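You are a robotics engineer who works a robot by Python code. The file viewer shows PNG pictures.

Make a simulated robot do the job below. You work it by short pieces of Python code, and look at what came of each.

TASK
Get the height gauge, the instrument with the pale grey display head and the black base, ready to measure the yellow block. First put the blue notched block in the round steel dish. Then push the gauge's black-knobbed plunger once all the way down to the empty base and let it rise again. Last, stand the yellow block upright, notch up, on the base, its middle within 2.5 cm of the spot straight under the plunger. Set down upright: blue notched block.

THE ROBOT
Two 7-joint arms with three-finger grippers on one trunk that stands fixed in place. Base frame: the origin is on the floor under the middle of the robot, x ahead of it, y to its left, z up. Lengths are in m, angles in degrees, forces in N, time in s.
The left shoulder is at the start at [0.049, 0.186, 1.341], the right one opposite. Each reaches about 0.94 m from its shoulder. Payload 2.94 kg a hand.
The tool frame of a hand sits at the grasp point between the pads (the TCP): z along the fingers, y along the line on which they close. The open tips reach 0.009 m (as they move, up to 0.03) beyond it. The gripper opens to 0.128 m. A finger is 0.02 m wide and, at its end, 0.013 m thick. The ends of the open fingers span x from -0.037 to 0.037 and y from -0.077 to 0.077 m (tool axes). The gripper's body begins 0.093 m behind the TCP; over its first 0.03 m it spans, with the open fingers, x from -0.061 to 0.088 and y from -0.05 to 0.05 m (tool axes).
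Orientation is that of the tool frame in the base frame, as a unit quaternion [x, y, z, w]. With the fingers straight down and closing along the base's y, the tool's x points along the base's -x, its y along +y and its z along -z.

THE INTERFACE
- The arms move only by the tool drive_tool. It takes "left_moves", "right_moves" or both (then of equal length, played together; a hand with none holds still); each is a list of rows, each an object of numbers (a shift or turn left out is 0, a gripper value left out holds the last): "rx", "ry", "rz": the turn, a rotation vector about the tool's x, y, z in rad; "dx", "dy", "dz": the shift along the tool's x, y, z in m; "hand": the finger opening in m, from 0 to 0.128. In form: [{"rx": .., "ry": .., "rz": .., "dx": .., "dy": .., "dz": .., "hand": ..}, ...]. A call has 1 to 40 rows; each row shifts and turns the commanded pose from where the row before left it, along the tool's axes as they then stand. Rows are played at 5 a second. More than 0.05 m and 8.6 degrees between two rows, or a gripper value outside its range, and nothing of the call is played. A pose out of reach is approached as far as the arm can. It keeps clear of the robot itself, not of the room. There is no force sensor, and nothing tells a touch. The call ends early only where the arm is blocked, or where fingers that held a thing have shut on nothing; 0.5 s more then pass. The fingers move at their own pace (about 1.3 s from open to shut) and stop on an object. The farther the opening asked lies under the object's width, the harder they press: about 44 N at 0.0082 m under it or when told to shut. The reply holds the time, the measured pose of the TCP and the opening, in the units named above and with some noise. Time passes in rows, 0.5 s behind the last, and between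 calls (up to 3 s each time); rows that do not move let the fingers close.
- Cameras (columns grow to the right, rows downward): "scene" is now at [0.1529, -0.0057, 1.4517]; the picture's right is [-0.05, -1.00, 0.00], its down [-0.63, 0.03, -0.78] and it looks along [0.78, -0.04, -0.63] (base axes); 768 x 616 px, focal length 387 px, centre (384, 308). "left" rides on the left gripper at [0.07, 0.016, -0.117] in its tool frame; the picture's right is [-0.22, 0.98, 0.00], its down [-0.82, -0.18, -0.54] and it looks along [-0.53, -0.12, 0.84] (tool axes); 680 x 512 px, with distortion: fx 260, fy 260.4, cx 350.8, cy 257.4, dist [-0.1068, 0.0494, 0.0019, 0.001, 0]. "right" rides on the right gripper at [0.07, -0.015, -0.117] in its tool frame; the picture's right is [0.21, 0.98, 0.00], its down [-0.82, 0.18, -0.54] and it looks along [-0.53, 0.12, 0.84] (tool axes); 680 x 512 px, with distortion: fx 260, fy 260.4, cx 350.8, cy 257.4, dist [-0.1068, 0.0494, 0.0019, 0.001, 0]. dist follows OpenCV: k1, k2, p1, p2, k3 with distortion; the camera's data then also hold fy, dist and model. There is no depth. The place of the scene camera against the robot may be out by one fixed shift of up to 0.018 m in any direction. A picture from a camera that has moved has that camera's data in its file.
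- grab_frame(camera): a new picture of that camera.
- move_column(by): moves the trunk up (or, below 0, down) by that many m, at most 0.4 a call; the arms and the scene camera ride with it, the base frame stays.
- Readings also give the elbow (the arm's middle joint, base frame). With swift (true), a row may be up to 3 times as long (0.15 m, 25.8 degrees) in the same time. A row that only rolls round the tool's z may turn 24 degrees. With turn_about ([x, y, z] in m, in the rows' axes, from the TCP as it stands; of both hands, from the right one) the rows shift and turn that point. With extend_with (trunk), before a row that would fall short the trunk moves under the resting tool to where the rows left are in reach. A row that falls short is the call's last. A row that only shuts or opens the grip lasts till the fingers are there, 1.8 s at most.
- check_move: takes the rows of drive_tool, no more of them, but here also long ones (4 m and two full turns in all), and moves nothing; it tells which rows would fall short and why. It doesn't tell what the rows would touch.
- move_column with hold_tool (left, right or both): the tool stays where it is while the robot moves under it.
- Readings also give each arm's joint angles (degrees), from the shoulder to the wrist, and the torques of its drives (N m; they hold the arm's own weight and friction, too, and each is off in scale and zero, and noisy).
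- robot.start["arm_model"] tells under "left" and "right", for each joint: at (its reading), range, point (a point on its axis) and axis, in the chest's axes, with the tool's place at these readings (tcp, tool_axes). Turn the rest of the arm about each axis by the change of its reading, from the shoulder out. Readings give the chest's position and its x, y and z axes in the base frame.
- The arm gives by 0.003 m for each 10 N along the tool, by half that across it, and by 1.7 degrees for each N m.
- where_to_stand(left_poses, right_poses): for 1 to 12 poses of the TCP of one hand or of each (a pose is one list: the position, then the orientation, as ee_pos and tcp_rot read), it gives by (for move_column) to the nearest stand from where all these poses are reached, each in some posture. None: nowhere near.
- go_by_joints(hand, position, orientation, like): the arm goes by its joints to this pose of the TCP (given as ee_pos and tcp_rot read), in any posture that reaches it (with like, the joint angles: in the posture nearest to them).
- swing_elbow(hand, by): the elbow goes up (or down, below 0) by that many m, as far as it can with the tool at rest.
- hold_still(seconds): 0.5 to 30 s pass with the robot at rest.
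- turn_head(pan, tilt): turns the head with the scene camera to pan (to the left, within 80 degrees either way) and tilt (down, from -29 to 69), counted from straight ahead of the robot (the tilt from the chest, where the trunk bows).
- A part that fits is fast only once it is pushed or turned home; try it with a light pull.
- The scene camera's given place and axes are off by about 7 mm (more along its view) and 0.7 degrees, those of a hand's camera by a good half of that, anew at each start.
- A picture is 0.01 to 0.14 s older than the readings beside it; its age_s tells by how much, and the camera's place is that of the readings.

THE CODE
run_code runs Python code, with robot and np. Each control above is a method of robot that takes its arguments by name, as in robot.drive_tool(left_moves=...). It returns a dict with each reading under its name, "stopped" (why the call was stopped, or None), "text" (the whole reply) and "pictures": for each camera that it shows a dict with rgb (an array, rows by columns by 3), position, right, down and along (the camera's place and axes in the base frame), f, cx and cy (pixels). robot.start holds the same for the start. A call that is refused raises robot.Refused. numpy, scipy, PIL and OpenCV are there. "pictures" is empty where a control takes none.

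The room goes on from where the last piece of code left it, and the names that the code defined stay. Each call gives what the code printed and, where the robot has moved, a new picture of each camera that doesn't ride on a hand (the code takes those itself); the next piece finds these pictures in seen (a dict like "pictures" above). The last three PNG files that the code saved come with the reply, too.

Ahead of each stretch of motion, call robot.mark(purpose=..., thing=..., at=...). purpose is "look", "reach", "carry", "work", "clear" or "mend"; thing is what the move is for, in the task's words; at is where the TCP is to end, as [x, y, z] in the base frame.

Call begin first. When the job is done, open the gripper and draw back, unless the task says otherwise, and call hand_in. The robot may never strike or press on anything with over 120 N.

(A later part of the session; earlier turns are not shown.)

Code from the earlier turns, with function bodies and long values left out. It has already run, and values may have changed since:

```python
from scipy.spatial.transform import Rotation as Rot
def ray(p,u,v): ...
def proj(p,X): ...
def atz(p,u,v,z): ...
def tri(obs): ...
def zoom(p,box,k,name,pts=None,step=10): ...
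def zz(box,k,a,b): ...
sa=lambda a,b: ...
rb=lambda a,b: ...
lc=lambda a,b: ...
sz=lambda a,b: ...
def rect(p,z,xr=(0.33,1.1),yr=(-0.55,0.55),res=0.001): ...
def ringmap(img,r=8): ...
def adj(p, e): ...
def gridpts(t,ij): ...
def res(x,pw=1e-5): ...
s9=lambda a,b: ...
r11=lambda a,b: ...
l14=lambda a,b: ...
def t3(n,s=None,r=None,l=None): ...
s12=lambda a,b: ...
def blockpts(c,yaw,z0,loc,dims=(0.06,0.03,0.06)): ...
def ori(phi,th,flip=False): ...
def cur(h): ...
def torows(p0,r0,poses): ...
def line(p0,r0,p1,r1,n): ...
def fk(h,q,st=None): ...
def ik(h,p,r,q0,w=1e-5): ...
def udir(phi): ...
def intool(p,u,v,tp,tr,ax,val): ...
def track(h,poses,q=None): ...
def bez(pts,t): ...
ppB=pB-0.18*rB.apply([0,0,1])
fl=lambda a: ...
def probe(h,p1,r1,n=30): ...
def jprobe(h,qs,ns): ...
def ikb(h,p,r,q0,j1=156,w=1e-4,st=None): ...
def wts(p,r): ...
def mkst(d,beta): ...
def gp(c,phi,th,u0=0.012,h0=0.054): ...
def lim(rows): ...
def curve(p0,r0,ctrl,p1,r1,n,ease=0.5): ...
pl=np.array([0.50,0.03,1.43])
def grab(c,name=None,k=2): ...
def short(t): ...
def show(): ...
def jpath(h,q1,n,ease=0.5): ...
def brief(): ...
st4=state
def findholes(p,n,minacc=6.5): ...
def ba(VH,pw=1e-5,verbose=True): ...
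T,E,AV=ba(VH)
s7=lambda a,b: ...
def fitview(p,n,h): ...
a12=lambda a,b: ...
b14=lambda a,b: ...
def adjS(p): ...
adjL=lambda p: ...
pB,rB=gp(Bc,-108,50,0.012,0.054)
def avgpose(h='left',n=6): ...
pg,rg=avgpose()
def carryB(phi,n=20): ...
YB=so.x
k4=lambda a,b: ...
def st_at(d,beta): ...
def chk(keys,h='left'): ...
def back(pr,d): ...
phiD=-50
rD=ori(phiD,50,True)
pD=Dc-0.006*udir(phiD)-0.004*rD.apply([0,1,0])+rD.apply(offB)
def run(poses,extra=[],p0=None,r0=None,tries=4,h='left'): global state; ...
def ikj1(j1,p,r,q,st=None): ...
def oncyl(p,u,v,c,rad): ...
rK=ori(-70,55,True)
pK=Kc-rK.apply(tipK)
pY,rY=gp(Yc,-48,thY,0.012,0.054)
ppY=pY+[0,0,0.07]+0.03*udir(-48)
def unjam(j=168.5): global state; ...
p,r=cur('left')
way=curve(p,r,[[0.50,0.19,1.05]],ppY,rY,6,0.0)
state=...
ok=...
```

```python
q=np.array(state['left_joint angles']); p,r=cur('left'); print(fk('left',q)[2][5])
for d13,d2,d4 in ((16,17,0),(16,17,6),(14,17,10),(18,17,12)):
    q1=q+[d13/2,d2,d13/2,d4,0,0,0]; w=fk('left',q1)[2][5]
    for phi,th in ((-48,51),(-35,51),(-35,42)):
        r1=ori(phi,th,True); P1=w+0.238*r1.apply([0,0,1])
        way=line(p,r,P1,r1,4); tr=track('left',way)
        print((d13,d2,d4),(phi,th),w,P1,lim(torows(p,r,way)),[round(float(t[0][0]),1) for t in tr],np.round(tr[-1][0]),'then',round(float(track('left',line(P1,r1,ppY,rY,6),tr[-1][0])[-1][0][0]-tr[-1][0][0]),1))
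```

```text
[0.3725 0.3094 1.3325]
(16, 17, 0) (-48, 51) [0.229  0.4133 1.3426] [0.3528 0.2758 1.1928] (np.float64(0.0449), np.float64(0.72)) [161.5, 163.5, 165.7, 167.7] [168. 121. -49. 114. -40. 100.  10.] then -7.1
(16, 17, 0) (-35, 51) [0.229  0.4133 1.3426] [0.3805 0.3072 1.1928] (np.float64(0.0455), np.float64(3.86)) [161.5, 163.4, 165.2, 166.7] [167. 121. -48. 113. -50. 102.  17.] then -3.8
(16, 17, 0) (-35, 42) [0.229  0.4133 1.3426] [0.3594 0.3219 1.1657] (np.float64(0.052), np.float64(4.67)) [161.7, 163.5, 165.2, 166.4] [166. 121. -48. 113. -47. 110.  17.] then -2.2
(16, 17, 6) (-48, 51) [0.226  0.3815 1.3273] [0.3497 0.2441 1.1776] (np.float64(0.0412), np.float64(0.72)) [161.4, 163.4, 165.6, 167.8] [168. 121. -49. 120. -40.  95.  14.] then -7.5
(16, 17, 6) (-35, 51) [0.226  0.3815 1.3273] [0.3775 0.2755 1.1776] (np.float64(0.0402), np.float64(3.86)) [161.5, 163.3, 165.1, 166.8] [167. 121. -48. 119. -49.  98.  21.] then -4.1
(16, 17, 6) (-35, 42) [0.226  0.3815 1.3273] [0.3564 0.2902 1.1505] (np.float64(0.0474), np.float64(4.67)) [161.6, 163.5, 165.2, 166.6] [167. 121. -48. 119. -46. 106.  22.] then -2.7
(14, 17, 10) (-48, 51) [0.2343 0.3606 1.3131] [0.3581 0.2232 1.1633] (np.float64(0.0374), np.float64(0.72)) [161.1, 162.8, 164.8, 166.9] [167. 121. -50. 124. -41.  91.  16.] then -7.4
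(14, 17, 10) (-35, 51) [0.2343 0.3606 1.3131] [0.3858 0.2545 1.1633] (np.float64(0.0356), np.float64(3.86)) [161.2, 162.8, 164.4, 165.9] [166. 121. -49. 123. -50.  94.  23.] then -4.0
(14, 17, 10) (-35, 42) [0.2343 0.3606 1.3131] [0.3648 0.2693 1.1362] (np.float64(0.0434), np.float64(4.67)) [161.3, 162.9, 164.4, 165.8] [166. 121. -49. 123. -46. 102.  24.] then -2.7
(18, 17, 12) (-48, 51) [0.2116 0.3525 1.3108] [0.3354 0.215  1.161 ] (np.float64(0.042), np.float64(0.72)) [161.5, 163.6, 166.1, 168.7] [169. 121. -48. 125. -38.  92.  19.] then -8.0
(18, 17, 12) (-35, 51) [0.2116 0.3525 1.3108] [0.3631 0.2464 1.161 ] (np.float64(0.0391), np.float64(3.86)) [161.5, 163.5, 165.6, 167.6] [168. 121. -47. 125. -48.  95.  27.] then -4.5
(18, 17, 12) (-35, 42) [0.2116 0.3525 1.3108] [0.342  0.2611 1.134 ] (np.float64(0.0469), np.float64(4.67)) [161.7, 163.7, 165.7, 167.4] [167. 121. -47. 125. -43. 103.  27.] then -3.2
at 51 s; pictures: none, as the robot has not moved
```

```python
q1=q+[9,19,9,7,0,0,0]; P1=fk('left',q1)[2][5]+0.238*rY.apply([0,0,1])
way=curve(p,r,[[0.41,0.19,1.195]],P1,rY,5,0.0)
print(P1,[np.round(t[0][:4],1).tolist() for t in track('left',way)],lim(torows(p,r,way)),short(robot.check_move(left_moves=torows(p,r,way))['text']))
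ok=run(way,tries=1); brief()
```

```text
[0.332  0.2488 1.1726] [[161.8, 106.9, -54.9, 115.9], [163.8, 110.4, -53.0, 117.8], [165.7, 114.2, -51.2, 119.2], [167.6, 118.3, -49.7, 120.1], [169.4, 122.5, -48.4, 120.5]] (np.float64(0.0369), np.float64(0.57)) every row is in reach
clock 52.6
left_ee_pos [0.332, 0.2505, 1.17]
left_tcp_rot [0.823, -0.368, 0.395, 0.177]
left_grip_width 0.0695
left_joint angles [160.5, 125.4, -41.9, 120.3, -35.8, 94.1, 11.5]
left_joint torques [-0.49, -7.64, 2.64, -6.06, -0.34, -1.31, 0.07]
left_elbow [0.1317, 0.5465, 1.029]
right_ee_pos [0.3946, -0.6632, 1.241]
chest position [0.1069, -0.0003, 0.9635]
stopped None
at 53 s; pictures: scene
```

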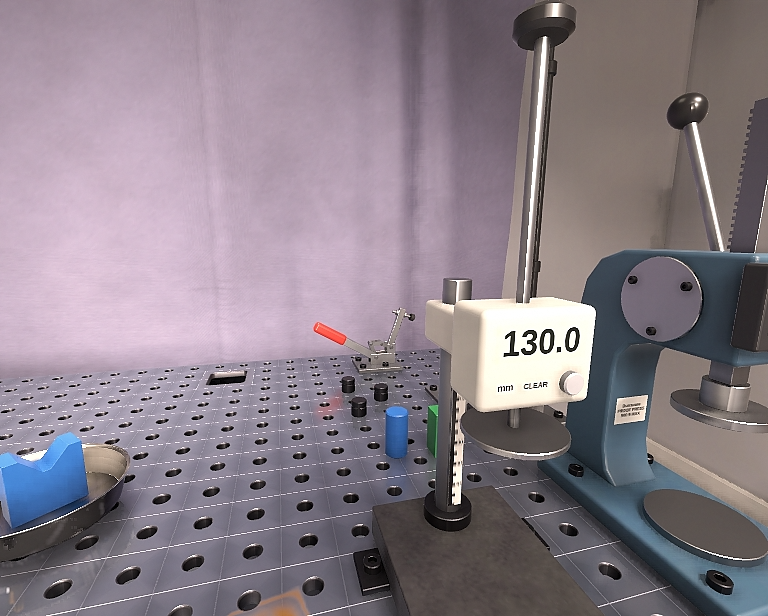

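```python
q=np.array(state['left_joint angles']); p,r=cur('left'); a0,b0,pt0=fk('left',q)
q2,e=ikj1(167,a0,b0,q); print(np.round(q2),fk('left',q2)[2][3]-pt0[3])
for c in ([],[[0.37,0.27,1.03]]):
    way=curve(p,r,c,ppY,rY,7,0.3); fin=line(ppY,rY,pY,rY,3)
    print([np.round(t[0][:4],0).tolist() for t in track('left',way+fin,q2)],lim(torows(p,r,way)),short(robot.check_move(left_moves=torows(p,r,way+fin))['text']))
    qq=q
    for ps in way+fin:
        qq,e=ikj1(160,*ps,qq); q3,e=ikj1(167,*ps,qq); print('  ',np.round(qq),np.round(q3[1]),fk('left',q3)[2][3]-fk('left',qq)[2][3])
```

```text
[167. 124. -47. 121. -37.  96.  13.] [ 0.0132  0.0011 -0.0026]
[[167.0, 128.0, -52.0, 124.0], [166.0, 132.0, -57.0, 127.0], [165.0, 135.0, -64.0, 130.0], [164.0, 138.0, -70.0, 133.0], [163.0, 140.0, -76.0, 134.0], [161.0, 141.0, -82.0, 135.0], [160.0, 141.0, -87.0, 136.0], [159.0, 141.0, -91.0, 138.0], [157.0, 141.0, -94.0, 139.0], [156.0, 140.0, -98.0, 141.0]] (np.float64(0.0388), np.float64(0.06)) every row is in reach
   [160. 130. -47. 124. -36.  90.   7.] 128.0 [ 0.0163  0.0022 -0.0048]
   [160. 133. -53. 127. -38.  86.   2.] 132.0 [ 0.0173  0.0031 -0.0073]
   [160. 137. -60. 130. -40.  81.  -3.] 135.0 [ 0.0172  0.0036 -0.0099]
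   [160. 139. -68. 133. -43.  77.  -7.] 138.0 [ 0.0163  0.0035 -0.0125]
   [160. 140. -75. 134. -47.  73. -11.] 140.0 [ 0.0149  0.0031 -0.0147]
   [160. 141. -81. 135. -51.  69. -14.] 141.0 [ 0.0133  0.0025 -0.0165]
   [160. 141. -87. 136. -54.  66. -17.] 141.0 [ 0.0117  0.0019 -0.0177]
   [160. 141. -91. 138. -57.  62. -17.] 142.0 [ 0.0105  0.0014 -0.0189]
   [160. 141. -96. 139. -60.  59. -17.] 142.0 [ 0.0091  0.0008 -0.02  ]
   [ 160.  141. -101.  141.  -64.   55.  -17.] 142.0 [ 0.0075  0.0002 -0.0209]
[[167.0, 129.0, -52.0, 125.0], [167.0, 134.0, -57.0, 129.0], [167.0, 139.0, -64.0, 132.0], [166.0, 142.0, -71.0, 135.0], [165.0, 143.0, -78.0, 136.0], [163.0, 143.0, -84.0, 136.0], [162.0, 141.0, -88.0, 136.0], [161.0, 141.0, -92.0, 138.0], [159.0, 141.0, -96.0, 139.0], [158.0, 141.0, -100.0, 141.0]] (np.float64(0.0397), np.float64(0.06)) every row is in reach
   [160. 131. -47. 124. -35.  90.   6.] 129.0 [ 0.0175  0.0026 -0.0051]
   [160. 136. -53. 128. -36.  86.   1.] 134.0 [ 0.0194  0.0041 -0.008 ]
   [160. 141. -60. 132. -38.  82.  -5.] 139.0 [ 0.0197  0.0048 -0.0112]
   [160. 143. -67. 135. -42.  78.  -9.] 142.0 [ 0.0185  0.0046 -0.0141]
   [160. 144. -75. 136. -46.  73. -13.] 143.0 [ 0.0164  0.0038 -0.0163]
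   [160. 143. -82. 136. -50.  69. -15.] 142.0 [ 0.0139  0.0027 -0.0175]
   [160. 141. -87. 136. -54.  66. -17.] 141.0 [ 0.0117  0.0019 -0.0177]
   [160. 141. -91. 138. -57.  62. -17.] 142.0 [ 0.0105  0.0014 -0.0189]
   [160. 141. -96. 139. -60.  59. -17.] 142.0 [ 0.0091  0.0008 -0.02  ]
   [ 160.  141. -101.  141.  -64.   55.  -17.] 142.0 [ 0.0075  0.0002 -0.0209]
at 53 s; pictures: scene
```

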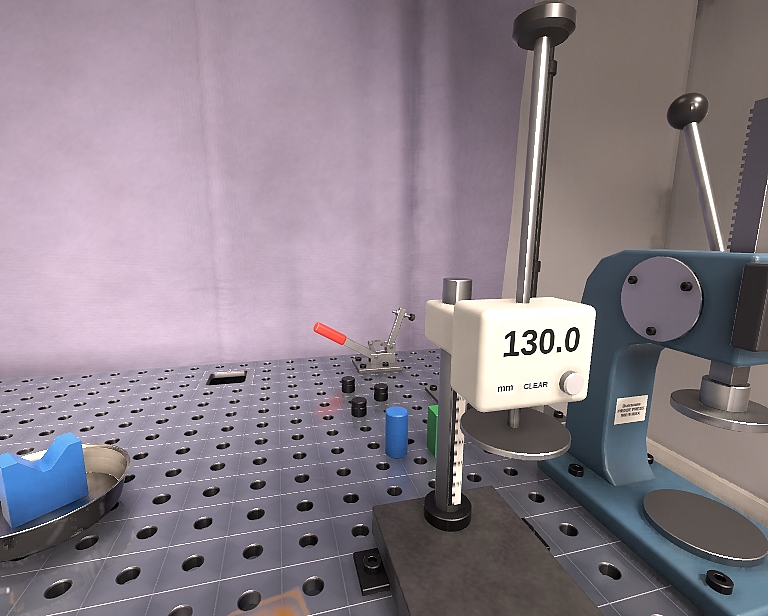

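```python
way=curve(p,r,[[0.385,0.265,1.055]],ppY,rY,9,0.4)
ok=run(way,tries=1); brief(); L12=grab('left','b.png')
```

```text
0 stopped in row 1 (left hand): the arm was blocked (arm near the robot's body); the commanded pose is now the measured one [0.332, 0.2507, 1.1701] [160.4, 125.1, -41.9, 120.2, -35.8, 94.3, 11.6]
clock 53.1
left_ee_pos [0.332, 0.2507, 1.1701]
left_tcp_rot [0.824, -0.368, 0.393, 0.177]
left_grip_width 0.0695
left_joint angles [160.4, 125.1, -41.9, 120.2, -35.8, 94.3, 11.6]
left_joint torques [0.38, -6.67, 3.02, -5.69, -0.2, -1.35, 0.05]
left_elbow [0.1314, 0.544, 1.0313]
right_ee_pos [0.3944, -0.663, 1.2412]
chest position [0.1067, -0.0001, 0.9635]
stopped stopped in row 1 (left hand): the arm was blocked (arm near the robot's body); the commanded pose is now the measured one
at 53 s; pictures: scene, b.png
```

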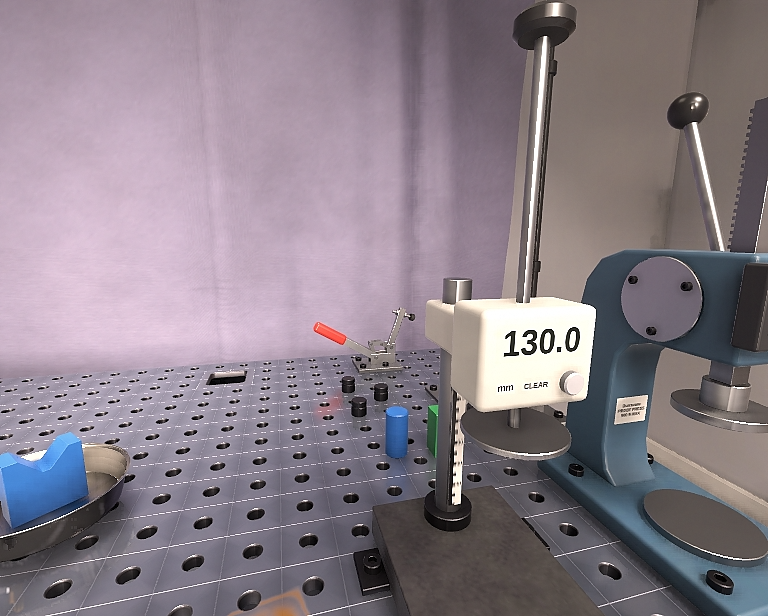

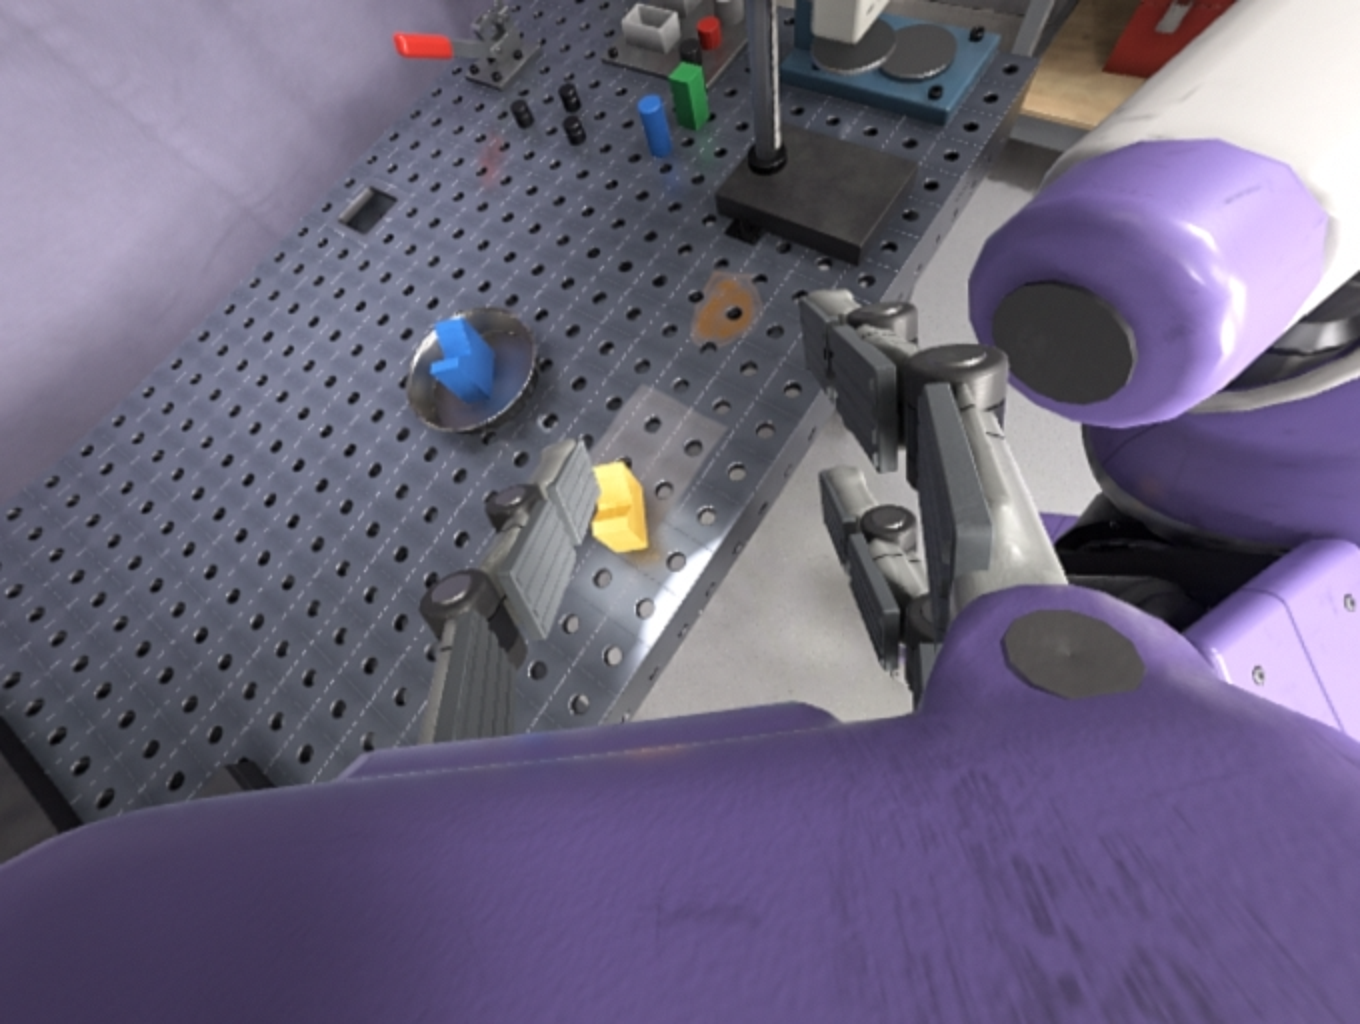

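```python
print(state['text'])
stA=robot.start; stB=st4; stC=state
def P_(h,q,st): return fk(h,np.array(q,float),st)[:2]
def jp(h,q0,q1,n,ease,st):
    q0=np.array(q0,float);q1=np.array(q1,float)
    return [P_(h,q0+(q1-q0)*((1-ease)*t+ease*(3*t*t-2*t**3)),st) for t in np.linspace(0,1,n+1)[1:]]
D=[]
def add(nm,h,st,q0,fn,q1,stop): D.append(dict(nm=nm,h=h,st=st,q0=np.array(q0,float),poses=fn(*P_(h,q0,st)),q1=np.array(q1,float),stop=stop))
qa=[165.2,68.4,-101.6,84.5,-39.3,115.2,-126.1]; qb=[167,73.1,-103.7,88.7,-39.6,115.2,-127.1]; qc=[159.4,95.3,-100.6,84.9,-68.7,108.8,-131.6]
add('A','left',stA,qa,lambda p,r:curve(p,r,[],pl,rB,17)[:9],[161.7,64,-116.7,78.5,-20.5,103.8,-108.3],0)
add('B','right',stA,qb,lambda p,r:jp('right',qb,[166,127,-118,80,-108,95,-140],17,.5,stA),[159.9,95.2,-101.4,84.9,-68.2,108.7,-131.8],9)
add('r3','left',stA,[161.7,64.2,-116.6,78.7,-20.5,103.7,-108.2],lambda p,r:curve(p,r,[],pl,rB,11,0),[161.4,64.2,-116.2,78.6,-20.7,103.7,-108.1],2)
add('C','right',stA,qc,lambda p,r:jp('right',qc,[170,124,-76,66,-98,98,-132],11,0,stA),[164.4,118.2,-77.7,69.6,-91.1,100,-131.7],11)
add('E','left',stB,[161,74,-68.9,91.8,-32.5,113,-75.4],lambda p,r:curve(p,r,[],ppB,rB,14,.5),[160.8,81.1,-107.9,107.7,-19,61.2,-67.9],0)
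add('F','left',stB,D[-1]['q1'],lambda p,r:curve(p,r,[],pg,rB,9,.7),[160.3,61.2,-119.7,116.5,-8.6,31.7,-78.1],0)
aD=pD+[0,0,0.085]
add('G','left',stB,D[-1]['q1'],lambda p,r:curve(p,r,[pg+0.07*udir(-108)+[0,0,0.055],pD+[-0.06,-0.07,0.10]],aD,rD,18,0.7),[159.3,92.7,-114.3,110.7,-40.5,41.3,-39.9],13)
add('H','left',stB,[167.1,91.3,-124.1,110.5,-36.2,39.4,-43.7],lambda p,r:curve(p,r,[],aD,rD,5,.3),[165.1,93.9,-125.9,99.2,-44.3,38.1,-34.2],0)
add('J','left',stC,[165,98.5,-117.8,102.6,-51.8,42.1,-27.5],lambda p,r:[(p-[0,0,d],r) for d in (0.008,0.015,0.019,0.0215)],[162.8,99,-117.8,103.9,-52.2,39.2,-28.6],0)
add('K','left',stC,D[-1]['q1'],lambda p,r:curve(p,r,[],p+[0,0,0.075]+0.02*udir(phiD),r,4,.3),[160.9,100.8,-104,100.3,-53.5,52.3,-24.2],0)
add('L','left',stC,D[-1]['q1'],lambda p,r:curve(p,r,[p+[-0.04,-0.02,0.17],pK+[0.03,0.12,0.07]],pK+[0,-.003,0.019],rK,17,0.5),[163,42.7,-40.8,78.3,-78,86.9,19.1],0)
add('M','left',stC,D[-1]['q1'],lambda p,r:[(pK+[0,0,z],rK) for z in (0.008,0.0,-0.012,-0.028)],[161.8,45.7,-43.2,82.6,-75.8,84.2,20.4],4)
qn=[163.9,47.9,-59.9,98,-79.4,83.6,44]; qo=[164.1,41.5,-39.8,82.1,-86.7,92.8,32]
add('N','left',stC,[166.4,49.7,-52.7,83.1,-69,78.1,18.6],lambda p,r:curve(p,r,[],*P_('left',qn,stC),9,.6),qn,0)
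add('O','left',stC,qn,lambda p,r:curve(p,r,[],*P_('left',qo,stC),8,.3),qo,0)
add('way','left',stC,qo,lambda p,r:curve(p,r,[[0.54,0.05,1.31],[0.52,0.26,1.16]],ppY,rY,18,0.5),[161.3,98.7,-59.4,110,-55,79.4,10.8],12)
add('gen','left',stC,[161.2,98.7,-59.4,110,-55,79.4,10.9],lambda p,r:curve(p,r,[[0.485,0.25,1.15]],ppY,rY,14,0.9),[160.6,99.5,-58.9,110.3,-54.6,79.5,10.3],3)
add('4r','left',stC,D[-1]['q1'],lambda p,r:curve(p,r,[[0.465,0.185,1.19]],np.array([0.425,0.25,1.12]),ori(-40,51,True),4,0.0),[159.7,103.5,-56.9,113.6,-54.1,80.2,12],3)
add('sw','left',stC,[159.7,103.6,-56.8,113.5,-54,80.2,11.8],lambda p,r:curve(p,r,[[0.41,0.19,1.195]],P1,rY,5,0.0),[160.5,125.4,-41.9,120.3,-35.8,94.1,11.5],0)
add('last','left',stC,D[-1]['q1'],lambda p,r:curve(p,r,[[0.385,0.265,1.055]],ppY,rY,9,0.4),[160.4,125.1,-41.9,120.2,-35.8,94.3,11.6],1)
def jac(h,q,st):
    a,b,pts=fk(h,q,st); J=np.zeros((6,7)); Je=np.zeros((3,7))
    for i in range(7):
        a2,b2,p2=fk(h,q+np.eye(7)[i]*0.01,st); J[:,i]=np.r_[a2-a,(b2*b.inv()).as_rotvec()]/np.radians(0.01); Je[:,i]=(p2[3]-pts[3])/np.radians(0.01)
    return a,b,J,Je,pts
def follow(d):
    # joint path with J1 interpolated linearly between the measured ends; half-row steps
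    h,st=d['h'],d['st']; ps=[P_(h,d['q0'],st)]+d['poses']; sub=[x for a,b in zip(ps,ps[1:]) for x in line(a[0],a[1],b[0],b[1],2)]
    pe,re_=P_(h,d['q1'],st); k=int(np.argmin([np.linalg.norm(s_[0]-pe)+.2*(re_.inv()*s_[1]).magnitude() for s_ in [ps[0]]+sub]))
    q=d['q0'].copy(); out=[]
    for i,s_ in enumerate(sub[:max(k,2*d['stop'])]):
        j1=d['q0'][0]+(d['q1'][0]-d['q0'][0])*min(1,(i+1)/max(k,1)); qn_=q.copy(); qn_[0]=j1
        for it in range(3):
            a,b,J,Je,pts=jac(h,qn_,st); qn_[1:]+=np.degrees(np.linalg.solve(J[:,1:],np.r_[s_[0]-a,(s_[1]*b.inv()).as_rotvec()]))
        n=np.linalg.svd(J)[2][-1]; n*=np.sign(n[0])
        out.append(dict(q=qn_.copy(),dq=qn_-q,n=n,Je=Je,J=J,pts=pts)); q=qn_
    return k,out
for d in D:
    d['k'],d['tr']=follow(d); k=d['k']; tr=d['tr']
    nul=[t['n']@t['dq'] for t in tr]; m=tr[max(0,k//2-1)]
    print(d['nm'],'k',k,'stop',d['stop'],'dJ1 %.1f'%(d['q1'][0]-d['q0'][0]),'null/step',np.round(nul[:k],1).tolist(),'| after',np.round(nul[k:],1).tolist(),'\n    n',np.round(m['n'],2),'elb',np.round(m['Je']@m['n'],2))
```

```text
clock: 53.1
left_ee_pos: [0.332, 0.2507, 1.1701]
left_tcp_rot: [0.824, -0.368, 0.393, 0.177]
left_grip_width: 0.0695
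left_joint angles: [160.4, 125.1, -41.9, 120.2, -35.8, 94.3, 11.6]
left_joint torques: [0.38, -6.67, 3.02, -5.69, -0.2, -1.35, 0.05]
left_elbow: [0.1314, 0.544, 1.0313]
right_ee_pos: [0.3944, -0.663, 1.2412]
right_tcp_rot: [0.463, 0.74, 0.243, 0.423]
right_grip_width: 0.128
right_joint angles: [160.5, 119.9, -35.6, 69.4, -98.1, 114.4, -133.2]
right_joint torques: [-1.21, -12.05, 2.79, 2.6, 0.38, -1.52, -0.01]
right_elbow: [0.1577, -0.5451, 1.0486]
left joints allow a turn about the tool's z of: [180.0, 0.0]
trunk travel left (down, up): [-0.167, 0.38]
chest position: [0.1067, -0.0001, 0.9635]
chest axes: [[0.7483, 0.0, -0.6633], [0.0, 1.0, 0.0], [0.6633, 0.0, 0.7483]]
head pan, tilt: [-15.0, 10.0]
stopped in row 1 (left hand): the arm was blocked (arm near the robot's body); the commanded pose is now the measured one
A k 14 stop 0 dJ1 -3.5 null/step [0.2, 0.2, 0.4, 0.4, 0.6, 0.6, 0.8, 0.8, 1.0, 1.0, 1.1, 1.1, 1.2, 1.2] | after [] 
    n [ 0.45 -0.1  -0.76 -0.01  0.25 -0.19 -0.33] elb [-0.08 -0.04  0.07]
B k 14 stop 9 dJ1 -7.1 null/step [-0.9, -0.9, -0.9, -0.8, -0.8, -0.8, -0.8, -0.7, -0.7, -0.6, -0.6, -0.5, -0.5, -0.4] | after [0.4, 0.5, 0.5, 0.6] 
    n [ 0.53 -0.05 -0.77 -0.01  0.17 -0.22 -0.19] elb [-0.07  0.02  0.05]
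r3 k 0 stop 2 dJ1 -0.3 null/step [] | after [0.7, 1.4, 1.4, 1.4] 
    n [ 0.41 -0.16 -0.74 -0.01  0.33 -0.12 -0.36] elb [-0.07 -0.05  0.07]
C k 18 stop 11 dJ1 5.0 null/step [-1.0, -1.0, -1.0, -0.9, -0.9, -0.8, -0.8, -0.8, -0.7, -0.7, -0.7, -0.6, -0.6, -0.5, -0.4, -0.4, -0.3, -0.3] | after [-0.6, -0.5, -0.4, -0.4] 
    n [ 0.68  0.   -0.73  0.    0.01 -0.04 -0.01] elb [-0.01  0.    0.01]
E k 28 stop 0 dJ1 -0.2 null/step [0.9, 0.9, 1.2, 1.1, 1.3, 1.3, 1.5, 1.5, 1.6, 1.5, 1.6, 1.6, 1.6, 1.6, 1.6, 1.6, 1.6, 1.6, 1.5, 1.5, 1.4, 1.4, 1.3, 1.3, 1.1, 1.1, 0.9, 0.9] | after [] 
    n [ 0.55  0.   -0.75  0.    0.21 -0.14 -0.27] elb [-0.05 -0.01  0.08]
F k 18 stop 0 dJ1 -0.5 null/step [0.3, 0.3, 0.6, 0.6, 0.9, 0.9, 1.1, 1.2, 1.4, 1.5, 1.6, 1.7, 1.7, 1.8, 1.5, 1.7, 1.0, 1.1] | after [] 
    n [ 0.45 -0.12 -0.61 -0.01  0.46 -0.09 -0.43] elb [-0.03 -0.04  0.09]
G k 23 stop 13 dJ1 -1.0 null/step [-2.0, -2.0, -2.5, -2.5, -2.7, -2.6, -2.6, -2.5, -2.4, -2.3, -2.1, -2.0, -1.8, -1.6, -1.4, -1.3, -1.1, -1.1, -0.9, -0.8, -0.6, -0.6, -0.5] | after [-0.3, -0.2, -0.2] 
    n [ 0.45 -0.11 -0.58 -0.01  0.48 -0.13 -0.44] elb [-0.02 -0.04  0.08]
H k 10 stop 0 dJ1 -2.0 null/step [-0.7, -0.6, -0.6, -0.5, -0.5, -0.4, -0.3, -0.3, -0.3, -0.2] | after [] 
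    n [ 0.55 -0.11 -0.71 -0.02  0.32 -0.14 -0.26] elb [-0.01 -0.02  0.06]
J k 5 stop 0 dJ1 -2.2 null/step [-0.1, -0.1, -0.2, -0.2, -0.4] | after [] 
    n [ 0.61 -0.07 -0.74 -0.02  0.19 -0.12 -0.15] elb [-0.01 -0.01  0.05]
K k 8 stop 0 dJ1 -1.9 null/step [-1.7, -1.6, -1.9, -1.9, -1.8, -1.8, -1.5, -1.4] | after [] 
    n [ 0.64 -0.04 -0.74 -0.01  0.13 -0.1  -0.11] elb [-0.01 -0.01  0.04]
L k 34 stop 0 dJ1 2.1 null/step [-1.1, -1.1, -1.5, -1.5, -1.7, -1.7, -1.9, -2.0, -2.1, -2.2, -2.3, -2.4, -2.5, -2.6, -2.7, -2.9, -2.9, -3.1, -3.2, -3.4, -3.3, -3.6, -3.4, -3.7, -3.3, -3.6, -2.9, -3.1, -2.0, -2.1, -0.8, -0.8, 0.3, 0.3] | after [] 
    n [ 0.52  0.11 -0.75  0.01  0.27 -0.24 -0.16] elb [-0.07  0.02  0.06]
M k 4 stop 4 dJ1 -1.2 null/step [2.1, 2.0, 0.6, 0.5] | after [2.2, 2.0, 2.5, 2.4] 
    n [ 0.29  0.3  -0.64  0.01  0.48 -0.42 -0.11] elb [-0.07  0.09  0.07]
N k 18 stop 0 dJ1 -2.5 null/step [-0.3, -0.3, -0.3, -0.3, -0.3, -0.3, -0.3, -0.4, -0.4, -0.4, -0.4, -0.4, -0.4, -0.4, -0.4, -0.3, -0.3, -0.3] | after [] 
    n [ 0.39  0.23 -0.65  0.01  0.41 -0.44 -0.12] elb [-0.09  0.07  0.09]
O k 16 stop 0 dJ1 0.2 null/step [-0.7, -0.7, -0.9, -1.0, -1.1, -1.2, -1.3, -1.4, -1.5, -1.6, -1.6, -1.7, -1.7, -1.8, -1.6, -1.7] | after [] 
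    n [ 0.36  0.27 -0.64  0.01  0.41 -0.46 -0.07] elb [-0.08  0.08  0.09]
way k 19 stop 12 dJ1 -2.8 null/step [1.0, 1.0, 1.5, 1.5, 2.0, 1.9, 2.4, 2.3, 2.7, 2.5, 2.9, 2.7, 2.9, 2.7, 2.8, 2.5, 2.5, 2.2, 2.1] | after [2.0, 1.8, 1.6, 1.3, 1.1] 
    n [ 0.37  0.28 -0.68  0.02  0.38 -0.41 -0.12] elb [-0.09  0.07  0.06]
gen k 2 stop 3 dJ1 -0.6 null/step [-0.3, -0.3] | after [0.4, 0.4, 0.6, 0.5] 
    n [ 0.63  0.08 -0.75  0.02  0.08 -0.13 -0.09] elb [-0.04  0.01  0.03]
4r k 1 stop 3 dJ1 -0.9 null/step [-2.1] | after [-0.7, -0.1, -0.2, -0.0, -0.2] 
    n [ 0.65  0.06 -0.74  0.02  0.05 -0.1  -0.07] elb [-0.03  0.    0.02]
sw k 10 stop 0 dJ1 0.8 null/step [-1.4, -1.5, -1.3, -1.3, -1.1, -1.2, -1.1, -1.1, -1.2, -1.2] | after [] 
    n [ 0.71 -0.02 -0.7   0.03 -0.05  0.03  0.03] elb [ 0.01  0.   -0.  ]
last k 0 stop 1 dJ1 -0.1 null/step [] | after [-0.2, -0.1] 
    n [ 0.74 -0.22 -0.51  0.03 -0.18  0.19  0.27] elb [ 0.1   0.01 -0.02]
at 53 s; pictures: none, as the robot has not moved
```

```python
try:
    state=robot.swing_elbow(hand='left',by=-0.02); print(state['text'])
except robot.Refused as ex: print('refused',ex)
```

```text
clock: 53.5
left_ee_pos: [0.3319, 0.2508, 1.1702]
left_tcp_rot: [0.824, -0.368, 0.393, 0.177]
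left_grip_width: 0.0695
left_joint angles: [160.4, 125.2, -41.9, 120.2, -35.8, 94.3, 11.6]
left_joint torques: [0.4, -6.62, 2.75, -5.88, -0.26, -1.44, 0.04]
left_elbow: [0.1314, 0.544, 1.0313]
right_ee_pos: [0.3943, -0.663, 1.2413]
right_tcp_rot: [0.463, 0.74, 0.243, 0.423]
right_grip_width: 0.128
right_joint angles: [160.5, 119.9, -35.6, 69.4, -98.1, 114.4, -133.2]
right_joint torques: [-1.07, -12.38, 2.35, 2.55, 0.41, -1.55, 0.03]
right_elbow: [0.1577, -0.5451, 1.0486]
trunk travel left (down, up): [-0.167, 0.38]
chest position: [0.1067, -0.0001, 0.9635]
chest axes: [[0.7484, 0.0, -0.6633], [0.0, 1.0, 0.0], [0.6633, 0.0, 0.7484]]
head pan, tilt: [-15.0, 10.0]
at 54 s; pictures: scene
```

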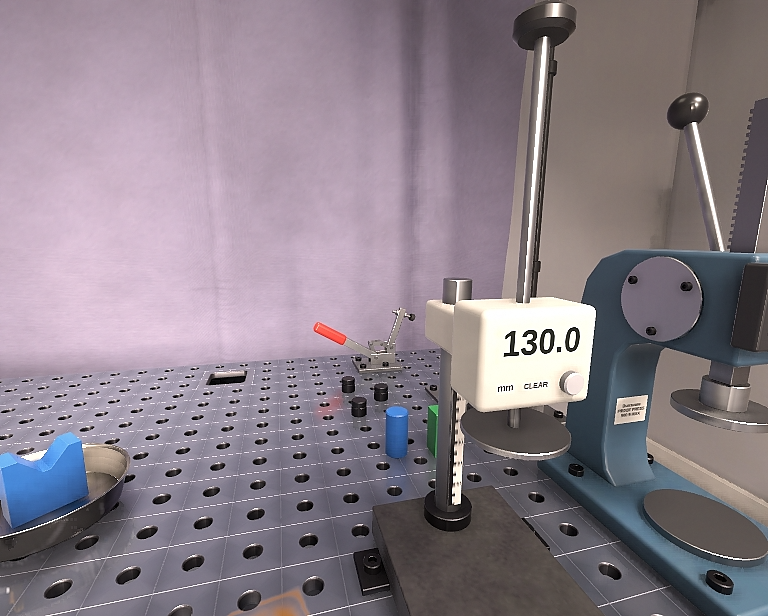

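```python
def mn(poses,j1=None):
    q=np.array(state['left_joint angles']); a,b=cur('left'); off=fk('left',q)[0]-a; out=[]
    if j1: q,_=ikj1(j1,a+off,b,q)
    for ps in poses:
        q2,e=ikj1(q[0],ps[0]+off,ps[1],q); _,_,J,Je,_=jac('left',(q+q2)/2,None); n=np.linalg.svd(J)[2][-1]; n*=np.sign(n[0])
        out.append(round(float(-n[0]*(n@(q2-q))),1)); q=q2
        if e>0.001: print('unreachable',e)
    return out,np.round(q),round(float((Je@n)[2]/n[0]*np.radians(8)),4)
p,r=cur('left')
for P2 in ([0.345,0.26,1.05],[0.36,0.25,1.05],[0.37,0.255,1.035],[0.38,0.255,1.01],[0.39,0.26,0.99],[0.35,0.23,1.04]):
  for roll in (0,15,24):
    n=int(np.ceil(np.linalg.norm(P2-p)/0.049)); way=line(p,r,P2,rY*Rot.from_euler('z',roll,degrees=True),n)
    print(P2,roll,mn(way))
```

```text
[0.345, 0.26, 1.05] 0 ([1.3, 1.8, 1.6], array([160., 147., -60., 137., -36.,  81.,  -7.]), -0.0142)
[0.345, 0.26, 1.05] 15 ([2.4, 3.1, 3.1], array([160., 147., -60., 137., -36.,  81., -22.]), -0.0142)
[0.345, 0.26, 1.05] 24 ([3.1, 3.8, 3.9], array([160., 147., -60., 137., -36.,  81., -31.]), -0.0142)
[0.36, 0.25, 1.05] 0 ([0.9, 1.0, 0.7], array([160., 144., -62., 138., -38.,  79.,  -5.]), -0.0136)
[0.36, 0.25, 1.05] 15 ([1.9, 2.3, 2.1], array([160., 144., -62., 138., -38.,  79., -20.]), -0.0136)
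[0.36, 0.25, 1.05] 24 ([2.5, 3.0, 2.9], array([160., 144., -62., 138., -38.,  79., -29.]), -0.0136)
[0.37, 0.255, 1.035] 0 ([0.9, 0.9, 0.4], array([160., 145., -65., 138., -40.,  77.,  -8.]), -0.0151)
[0.37, 0.255, 1.035] 15 ([1.9, 2.2, 1.7], array([160., 145., -65., 138., -40.,  77., -23.]), -0.0151)
[0.37, 0.255, 1.035] 24 ([2.6, 2.9, 2.5], array([160., 145., -65., 138., -40.,  77., -32.]), -0.0151)
unreachable 0.0017403026260004767
[0.38, 0.255, 1.01] 0 ([0.7, 0.8, 0.4, -0.4], array([160., 147., -71., 141., -43.,  75., -10.]), -0.0178)
unreachable 0.0017293331042494385
[0.38, 0.255, 1.01] 15 ([1.5, 1.7, 1.4, 0.6], array([160., 147., -71., 141., -43.,  75., -25.]), -0.0178)
unreachable 0.0017231662057649016
[0.38, 0.255, 1.01] 24 ([2.0, 2.2, 2.0, 1.2], array([160., 147., -71., 141., -43.,  75., -34.]), -0.0178)
unreachable 0.007166059209635733
[0.39, 0.26, 0.99] 0 ([0.8, 0.8, 0.2, -1.3], array([160., 147., -75., 141., -46.,  73., -12.]), -0.0193)
unreachable 0.007155230722745516
[0.39, 0.26, 0.99] 15 ([1.6, 1.7, 1.2, -0.4], array([160., 147., -75., 141., -46.,  73., -27.]), -0.0193)
unreachable 0.007149196311403054
[0.39, 0.26, 0.99] 24 ([2.0, 2.2, 1.7, 0.2], array([160., 147., -75., 141., -46.,  73., -36.]), -0.0193)
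[0.35, 0.23, 1.04] 0 ([1.0, 1.2, 0.9], array([160., 145., -60., 142., -37.,  77.,  -2.]), -0.0135)
[0.35, 0.23, 1.04] 15 ([2.1, 2.5, 2.3], array([160., 145., -60., 142., -37.,  77., -17.]), -0.0135)
[0.35, 0.23, 1.04] 24 ([2.7, 3.3, 3.1], array([160., 145., -60., 142., -37.,  77., -26.]), -0.0135)
at 54 s; pictures: none, as the robot has not moved
```

```python
P2=np.array([0.39,0.275,1.03]); way=line(p,r,P2,rY*Rot.from_euler('z',24,degrees=True),4)
print(mn(way),lim(torows(p,r,way)),short(robot.check_move(left_moves=torows(p,r,way))['text']))
ok=run(way,tries=1); brief(); L13=grab('left','b.png')
```

```text
([1.7, 1.9, 1.7, 1.3], array([160., 145., -70., 135., -43.,  77., -36.]), -0.0167) (np.float64(0.0384), np.float64(6.0)) every row is in reach
clock 54.8
left_ee_pos [0.3931, 0.2739, 1.0316]
left_tcp_rot [0.73, -0.529, 0.423, 0.088]
left_grip_width 0.0695
left_joint angles [161.6, 144.3, -70.5, 135.1, -43.3, 77.7, -34.9]
left_joint torques [-1.41, -8.04, 6.69, -4.97, 0.26, -1.32, 0.04]
left_elbow [0.0444, 0.5352, 0.962]
right_ee_pos [0.3942, -0.663, 1.2414]
chest position [0.1066, -0.0001, 0.9635]
stopped None
at 55 s; pictures: scene, b.png
```

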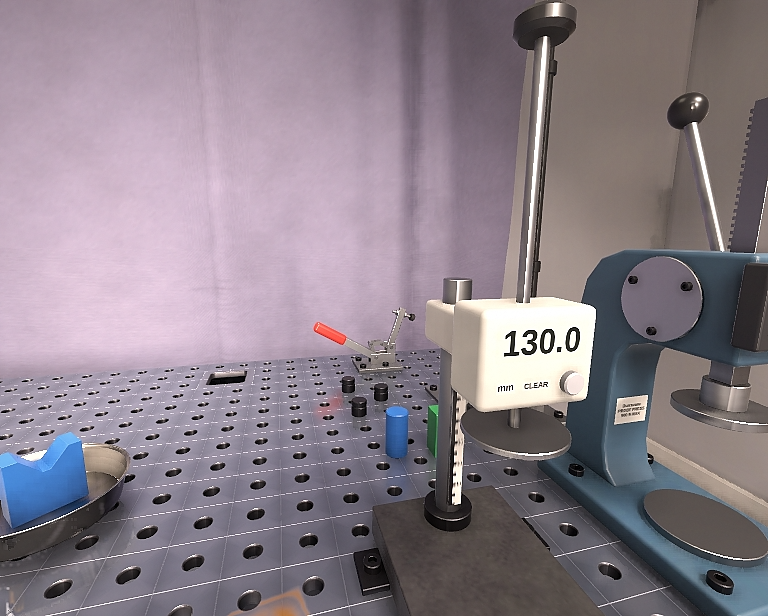

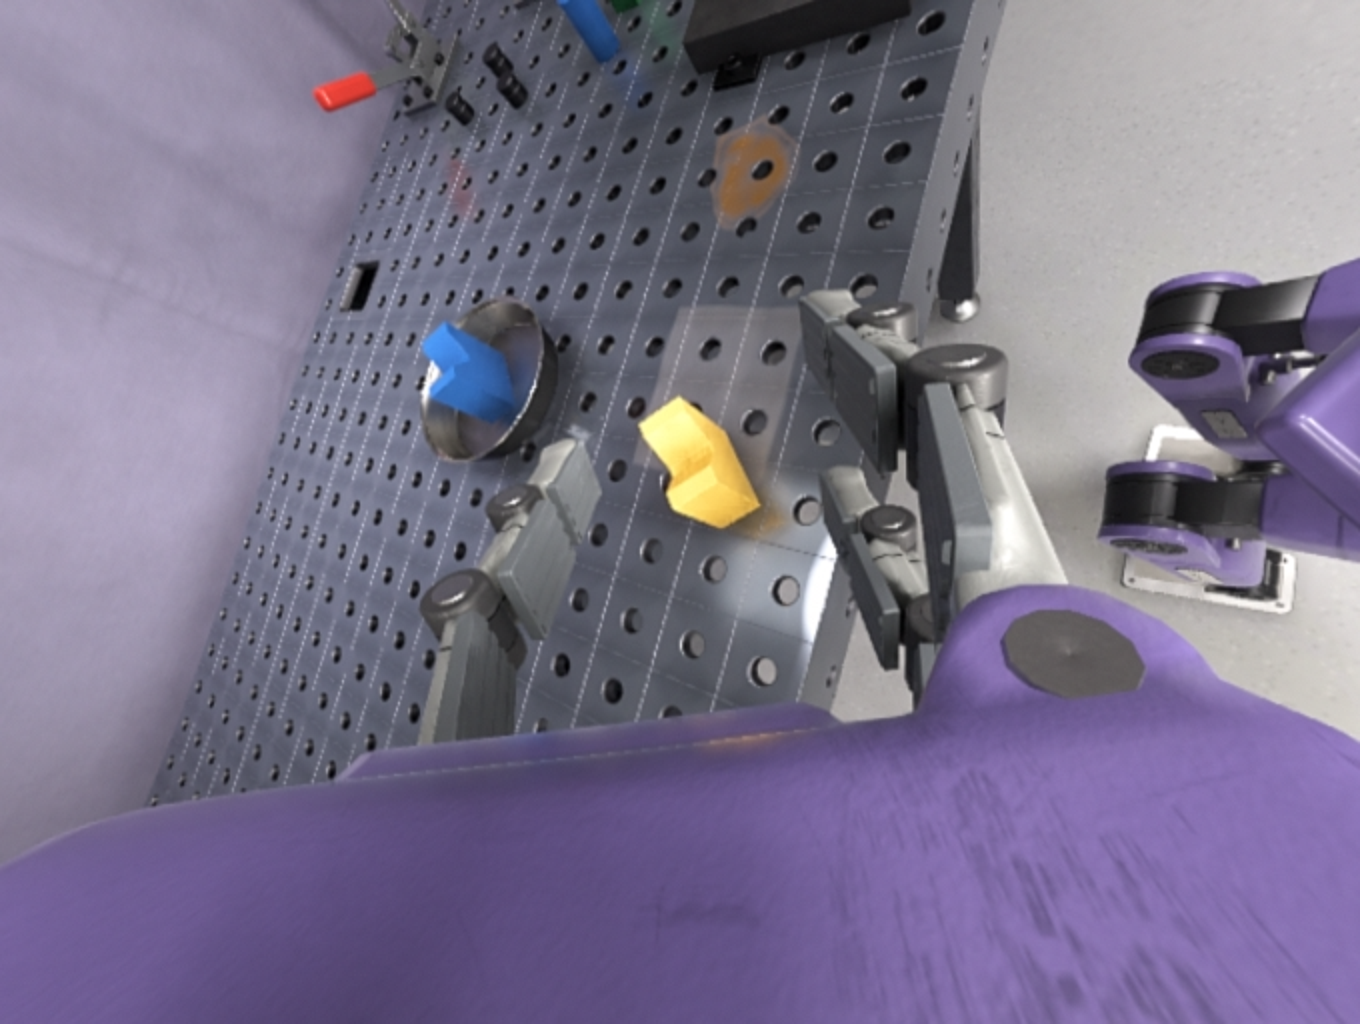

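```python
L13a=adjL(L13); h13=findholes(L13,'L'); print(len(h13),np.median(proj(L13a,gridpts(T,h13[:,:2]))-h13[:,2:],0))
cor=[(1,1,0),(-1,1,0),(1,-1,0),(1,-1,1),(-1,-1,1),(-1,1,1),(1,1,1)]
zoom(L13,(305,185,395,275),11,'a.png',pts=proj(L13a,blockpts(YB[:2],YB[2],T[2],cor,YB[3:6])))
print(np.c_[cor,(proj(L13a,blockpts(YB[:2],YB[2],T[2],cor,YB[3:6]))-[305,185]+.5)*11].round())
p,r=cur('left')
pm=pY+[0,0,0.05]+0.03*udir(-48)
way=line(p,r,pm,rY,3)+curve(pm,rY,[],pY,rY,3,0.0); print(mn(way,165),lim(torows(p,r,way)),short(robot.check_move(left_moves=torows(p,r,way))['text']))
```

```text
86 [ 0.9391 -0.1997]
[[  1.   1.   0. 836. 748.]
 [ -1.   1.   0. 635. 335.]
 [  1.  -1.   0. 610. 881.]
 [  1.  -1.   1. 351. 782.]
 [ -1.  -1.   1. 161. 313.]
 [ -1.   1.   1. 392. 148.]
 [  1.   1.   1. 610. 619.]]
([-3.2, -3.2, -3.1, -1.0, -1.0, -1.1], array([ 165.,  141., -104.,  141.,  -66.,   58.,  -16.]), -0.0237) (np.float64(0.0347), np.float64(7.99)) every row is in reach
at 55 s; pictures: scene, a.png
```

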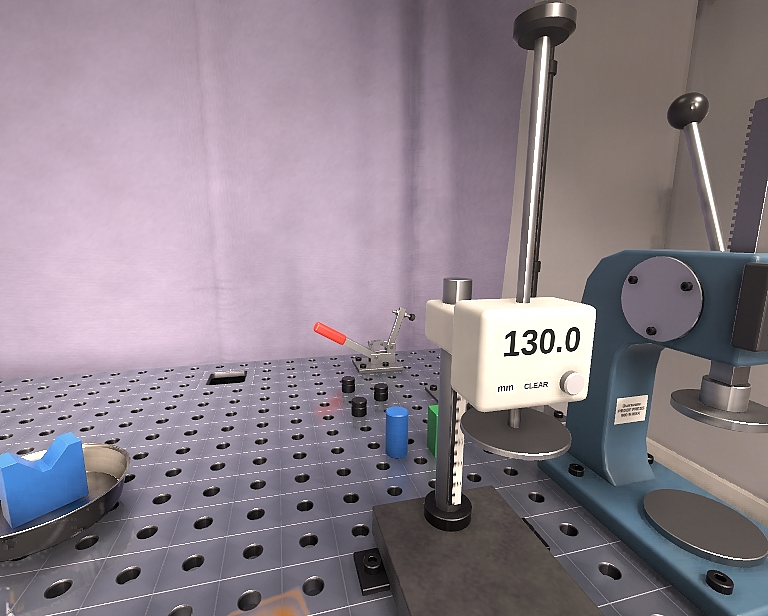

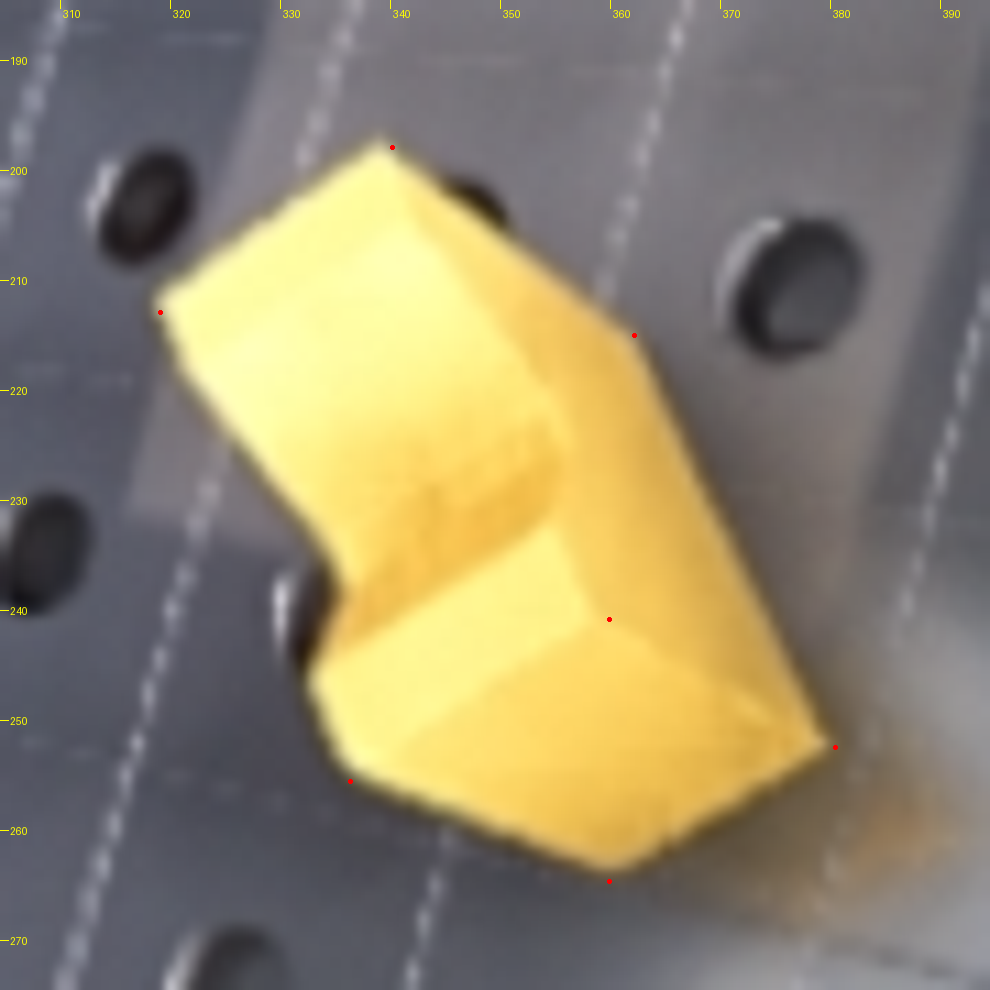

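```python
robot.mark(purpose='reach',thing='yellow block',at=fl(pY))
state=robot.swing_elbow(hand='left',by=-0.02); print(state['left_joint angles'],state['left_ee_pos'])
if state['left_joint angles'][0]>163:
    p,r=cur('left'); way=line(p,r,pm,rY,4)+[(pY+(pm-pY)*t,rY) for t in (0.58,0.25,0.07,0)]
    ok=run(way,tries=1); brief(); print(pY); L14=grab('left','b.png')
```

```text
[169.0, 143.0, -74.8, 135.3, -45.9, 80.8, -31.6] [0.3924, 0.2732, 1.0321]
0 stopped in row 2 (right hand): the arm was blocked (arm near the robot's body); the commanded pose is now the measured one [0.3992, 0.2739, 1.0254] [168.9, 143.3, -76.6, 135.6, -47.0, 79.6, -30.6]
clock 56.5
left_ee_pos [0.3992, 0.2739, 1.0254]
left_tcp_rot [0.738, -0.517, 0.422, 0.096]
left_grip_width 0.0695
left_joint angles [168.9, 143.3, -76.6, 135.6, -47.0, 79.6, -30.6]
left_joint torques [-0.53, -10.01, 6.23, -3.99, 0.25, -1.43, 0.09]
left_elbow [0.0626, 0.5412, 0.9441]
right_ee_pos [0.3941, -0.6631, 1.2412]
chest position [0.1067, -0.0002, 0.9632]
stopped stopped in row 2 (right hand): the arm was blocked (arm near the robot's body); the commanded pose is now the measured one
[0.4799 0.2494 0.9017]
at 56 s; pictures: scene, b.png
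```

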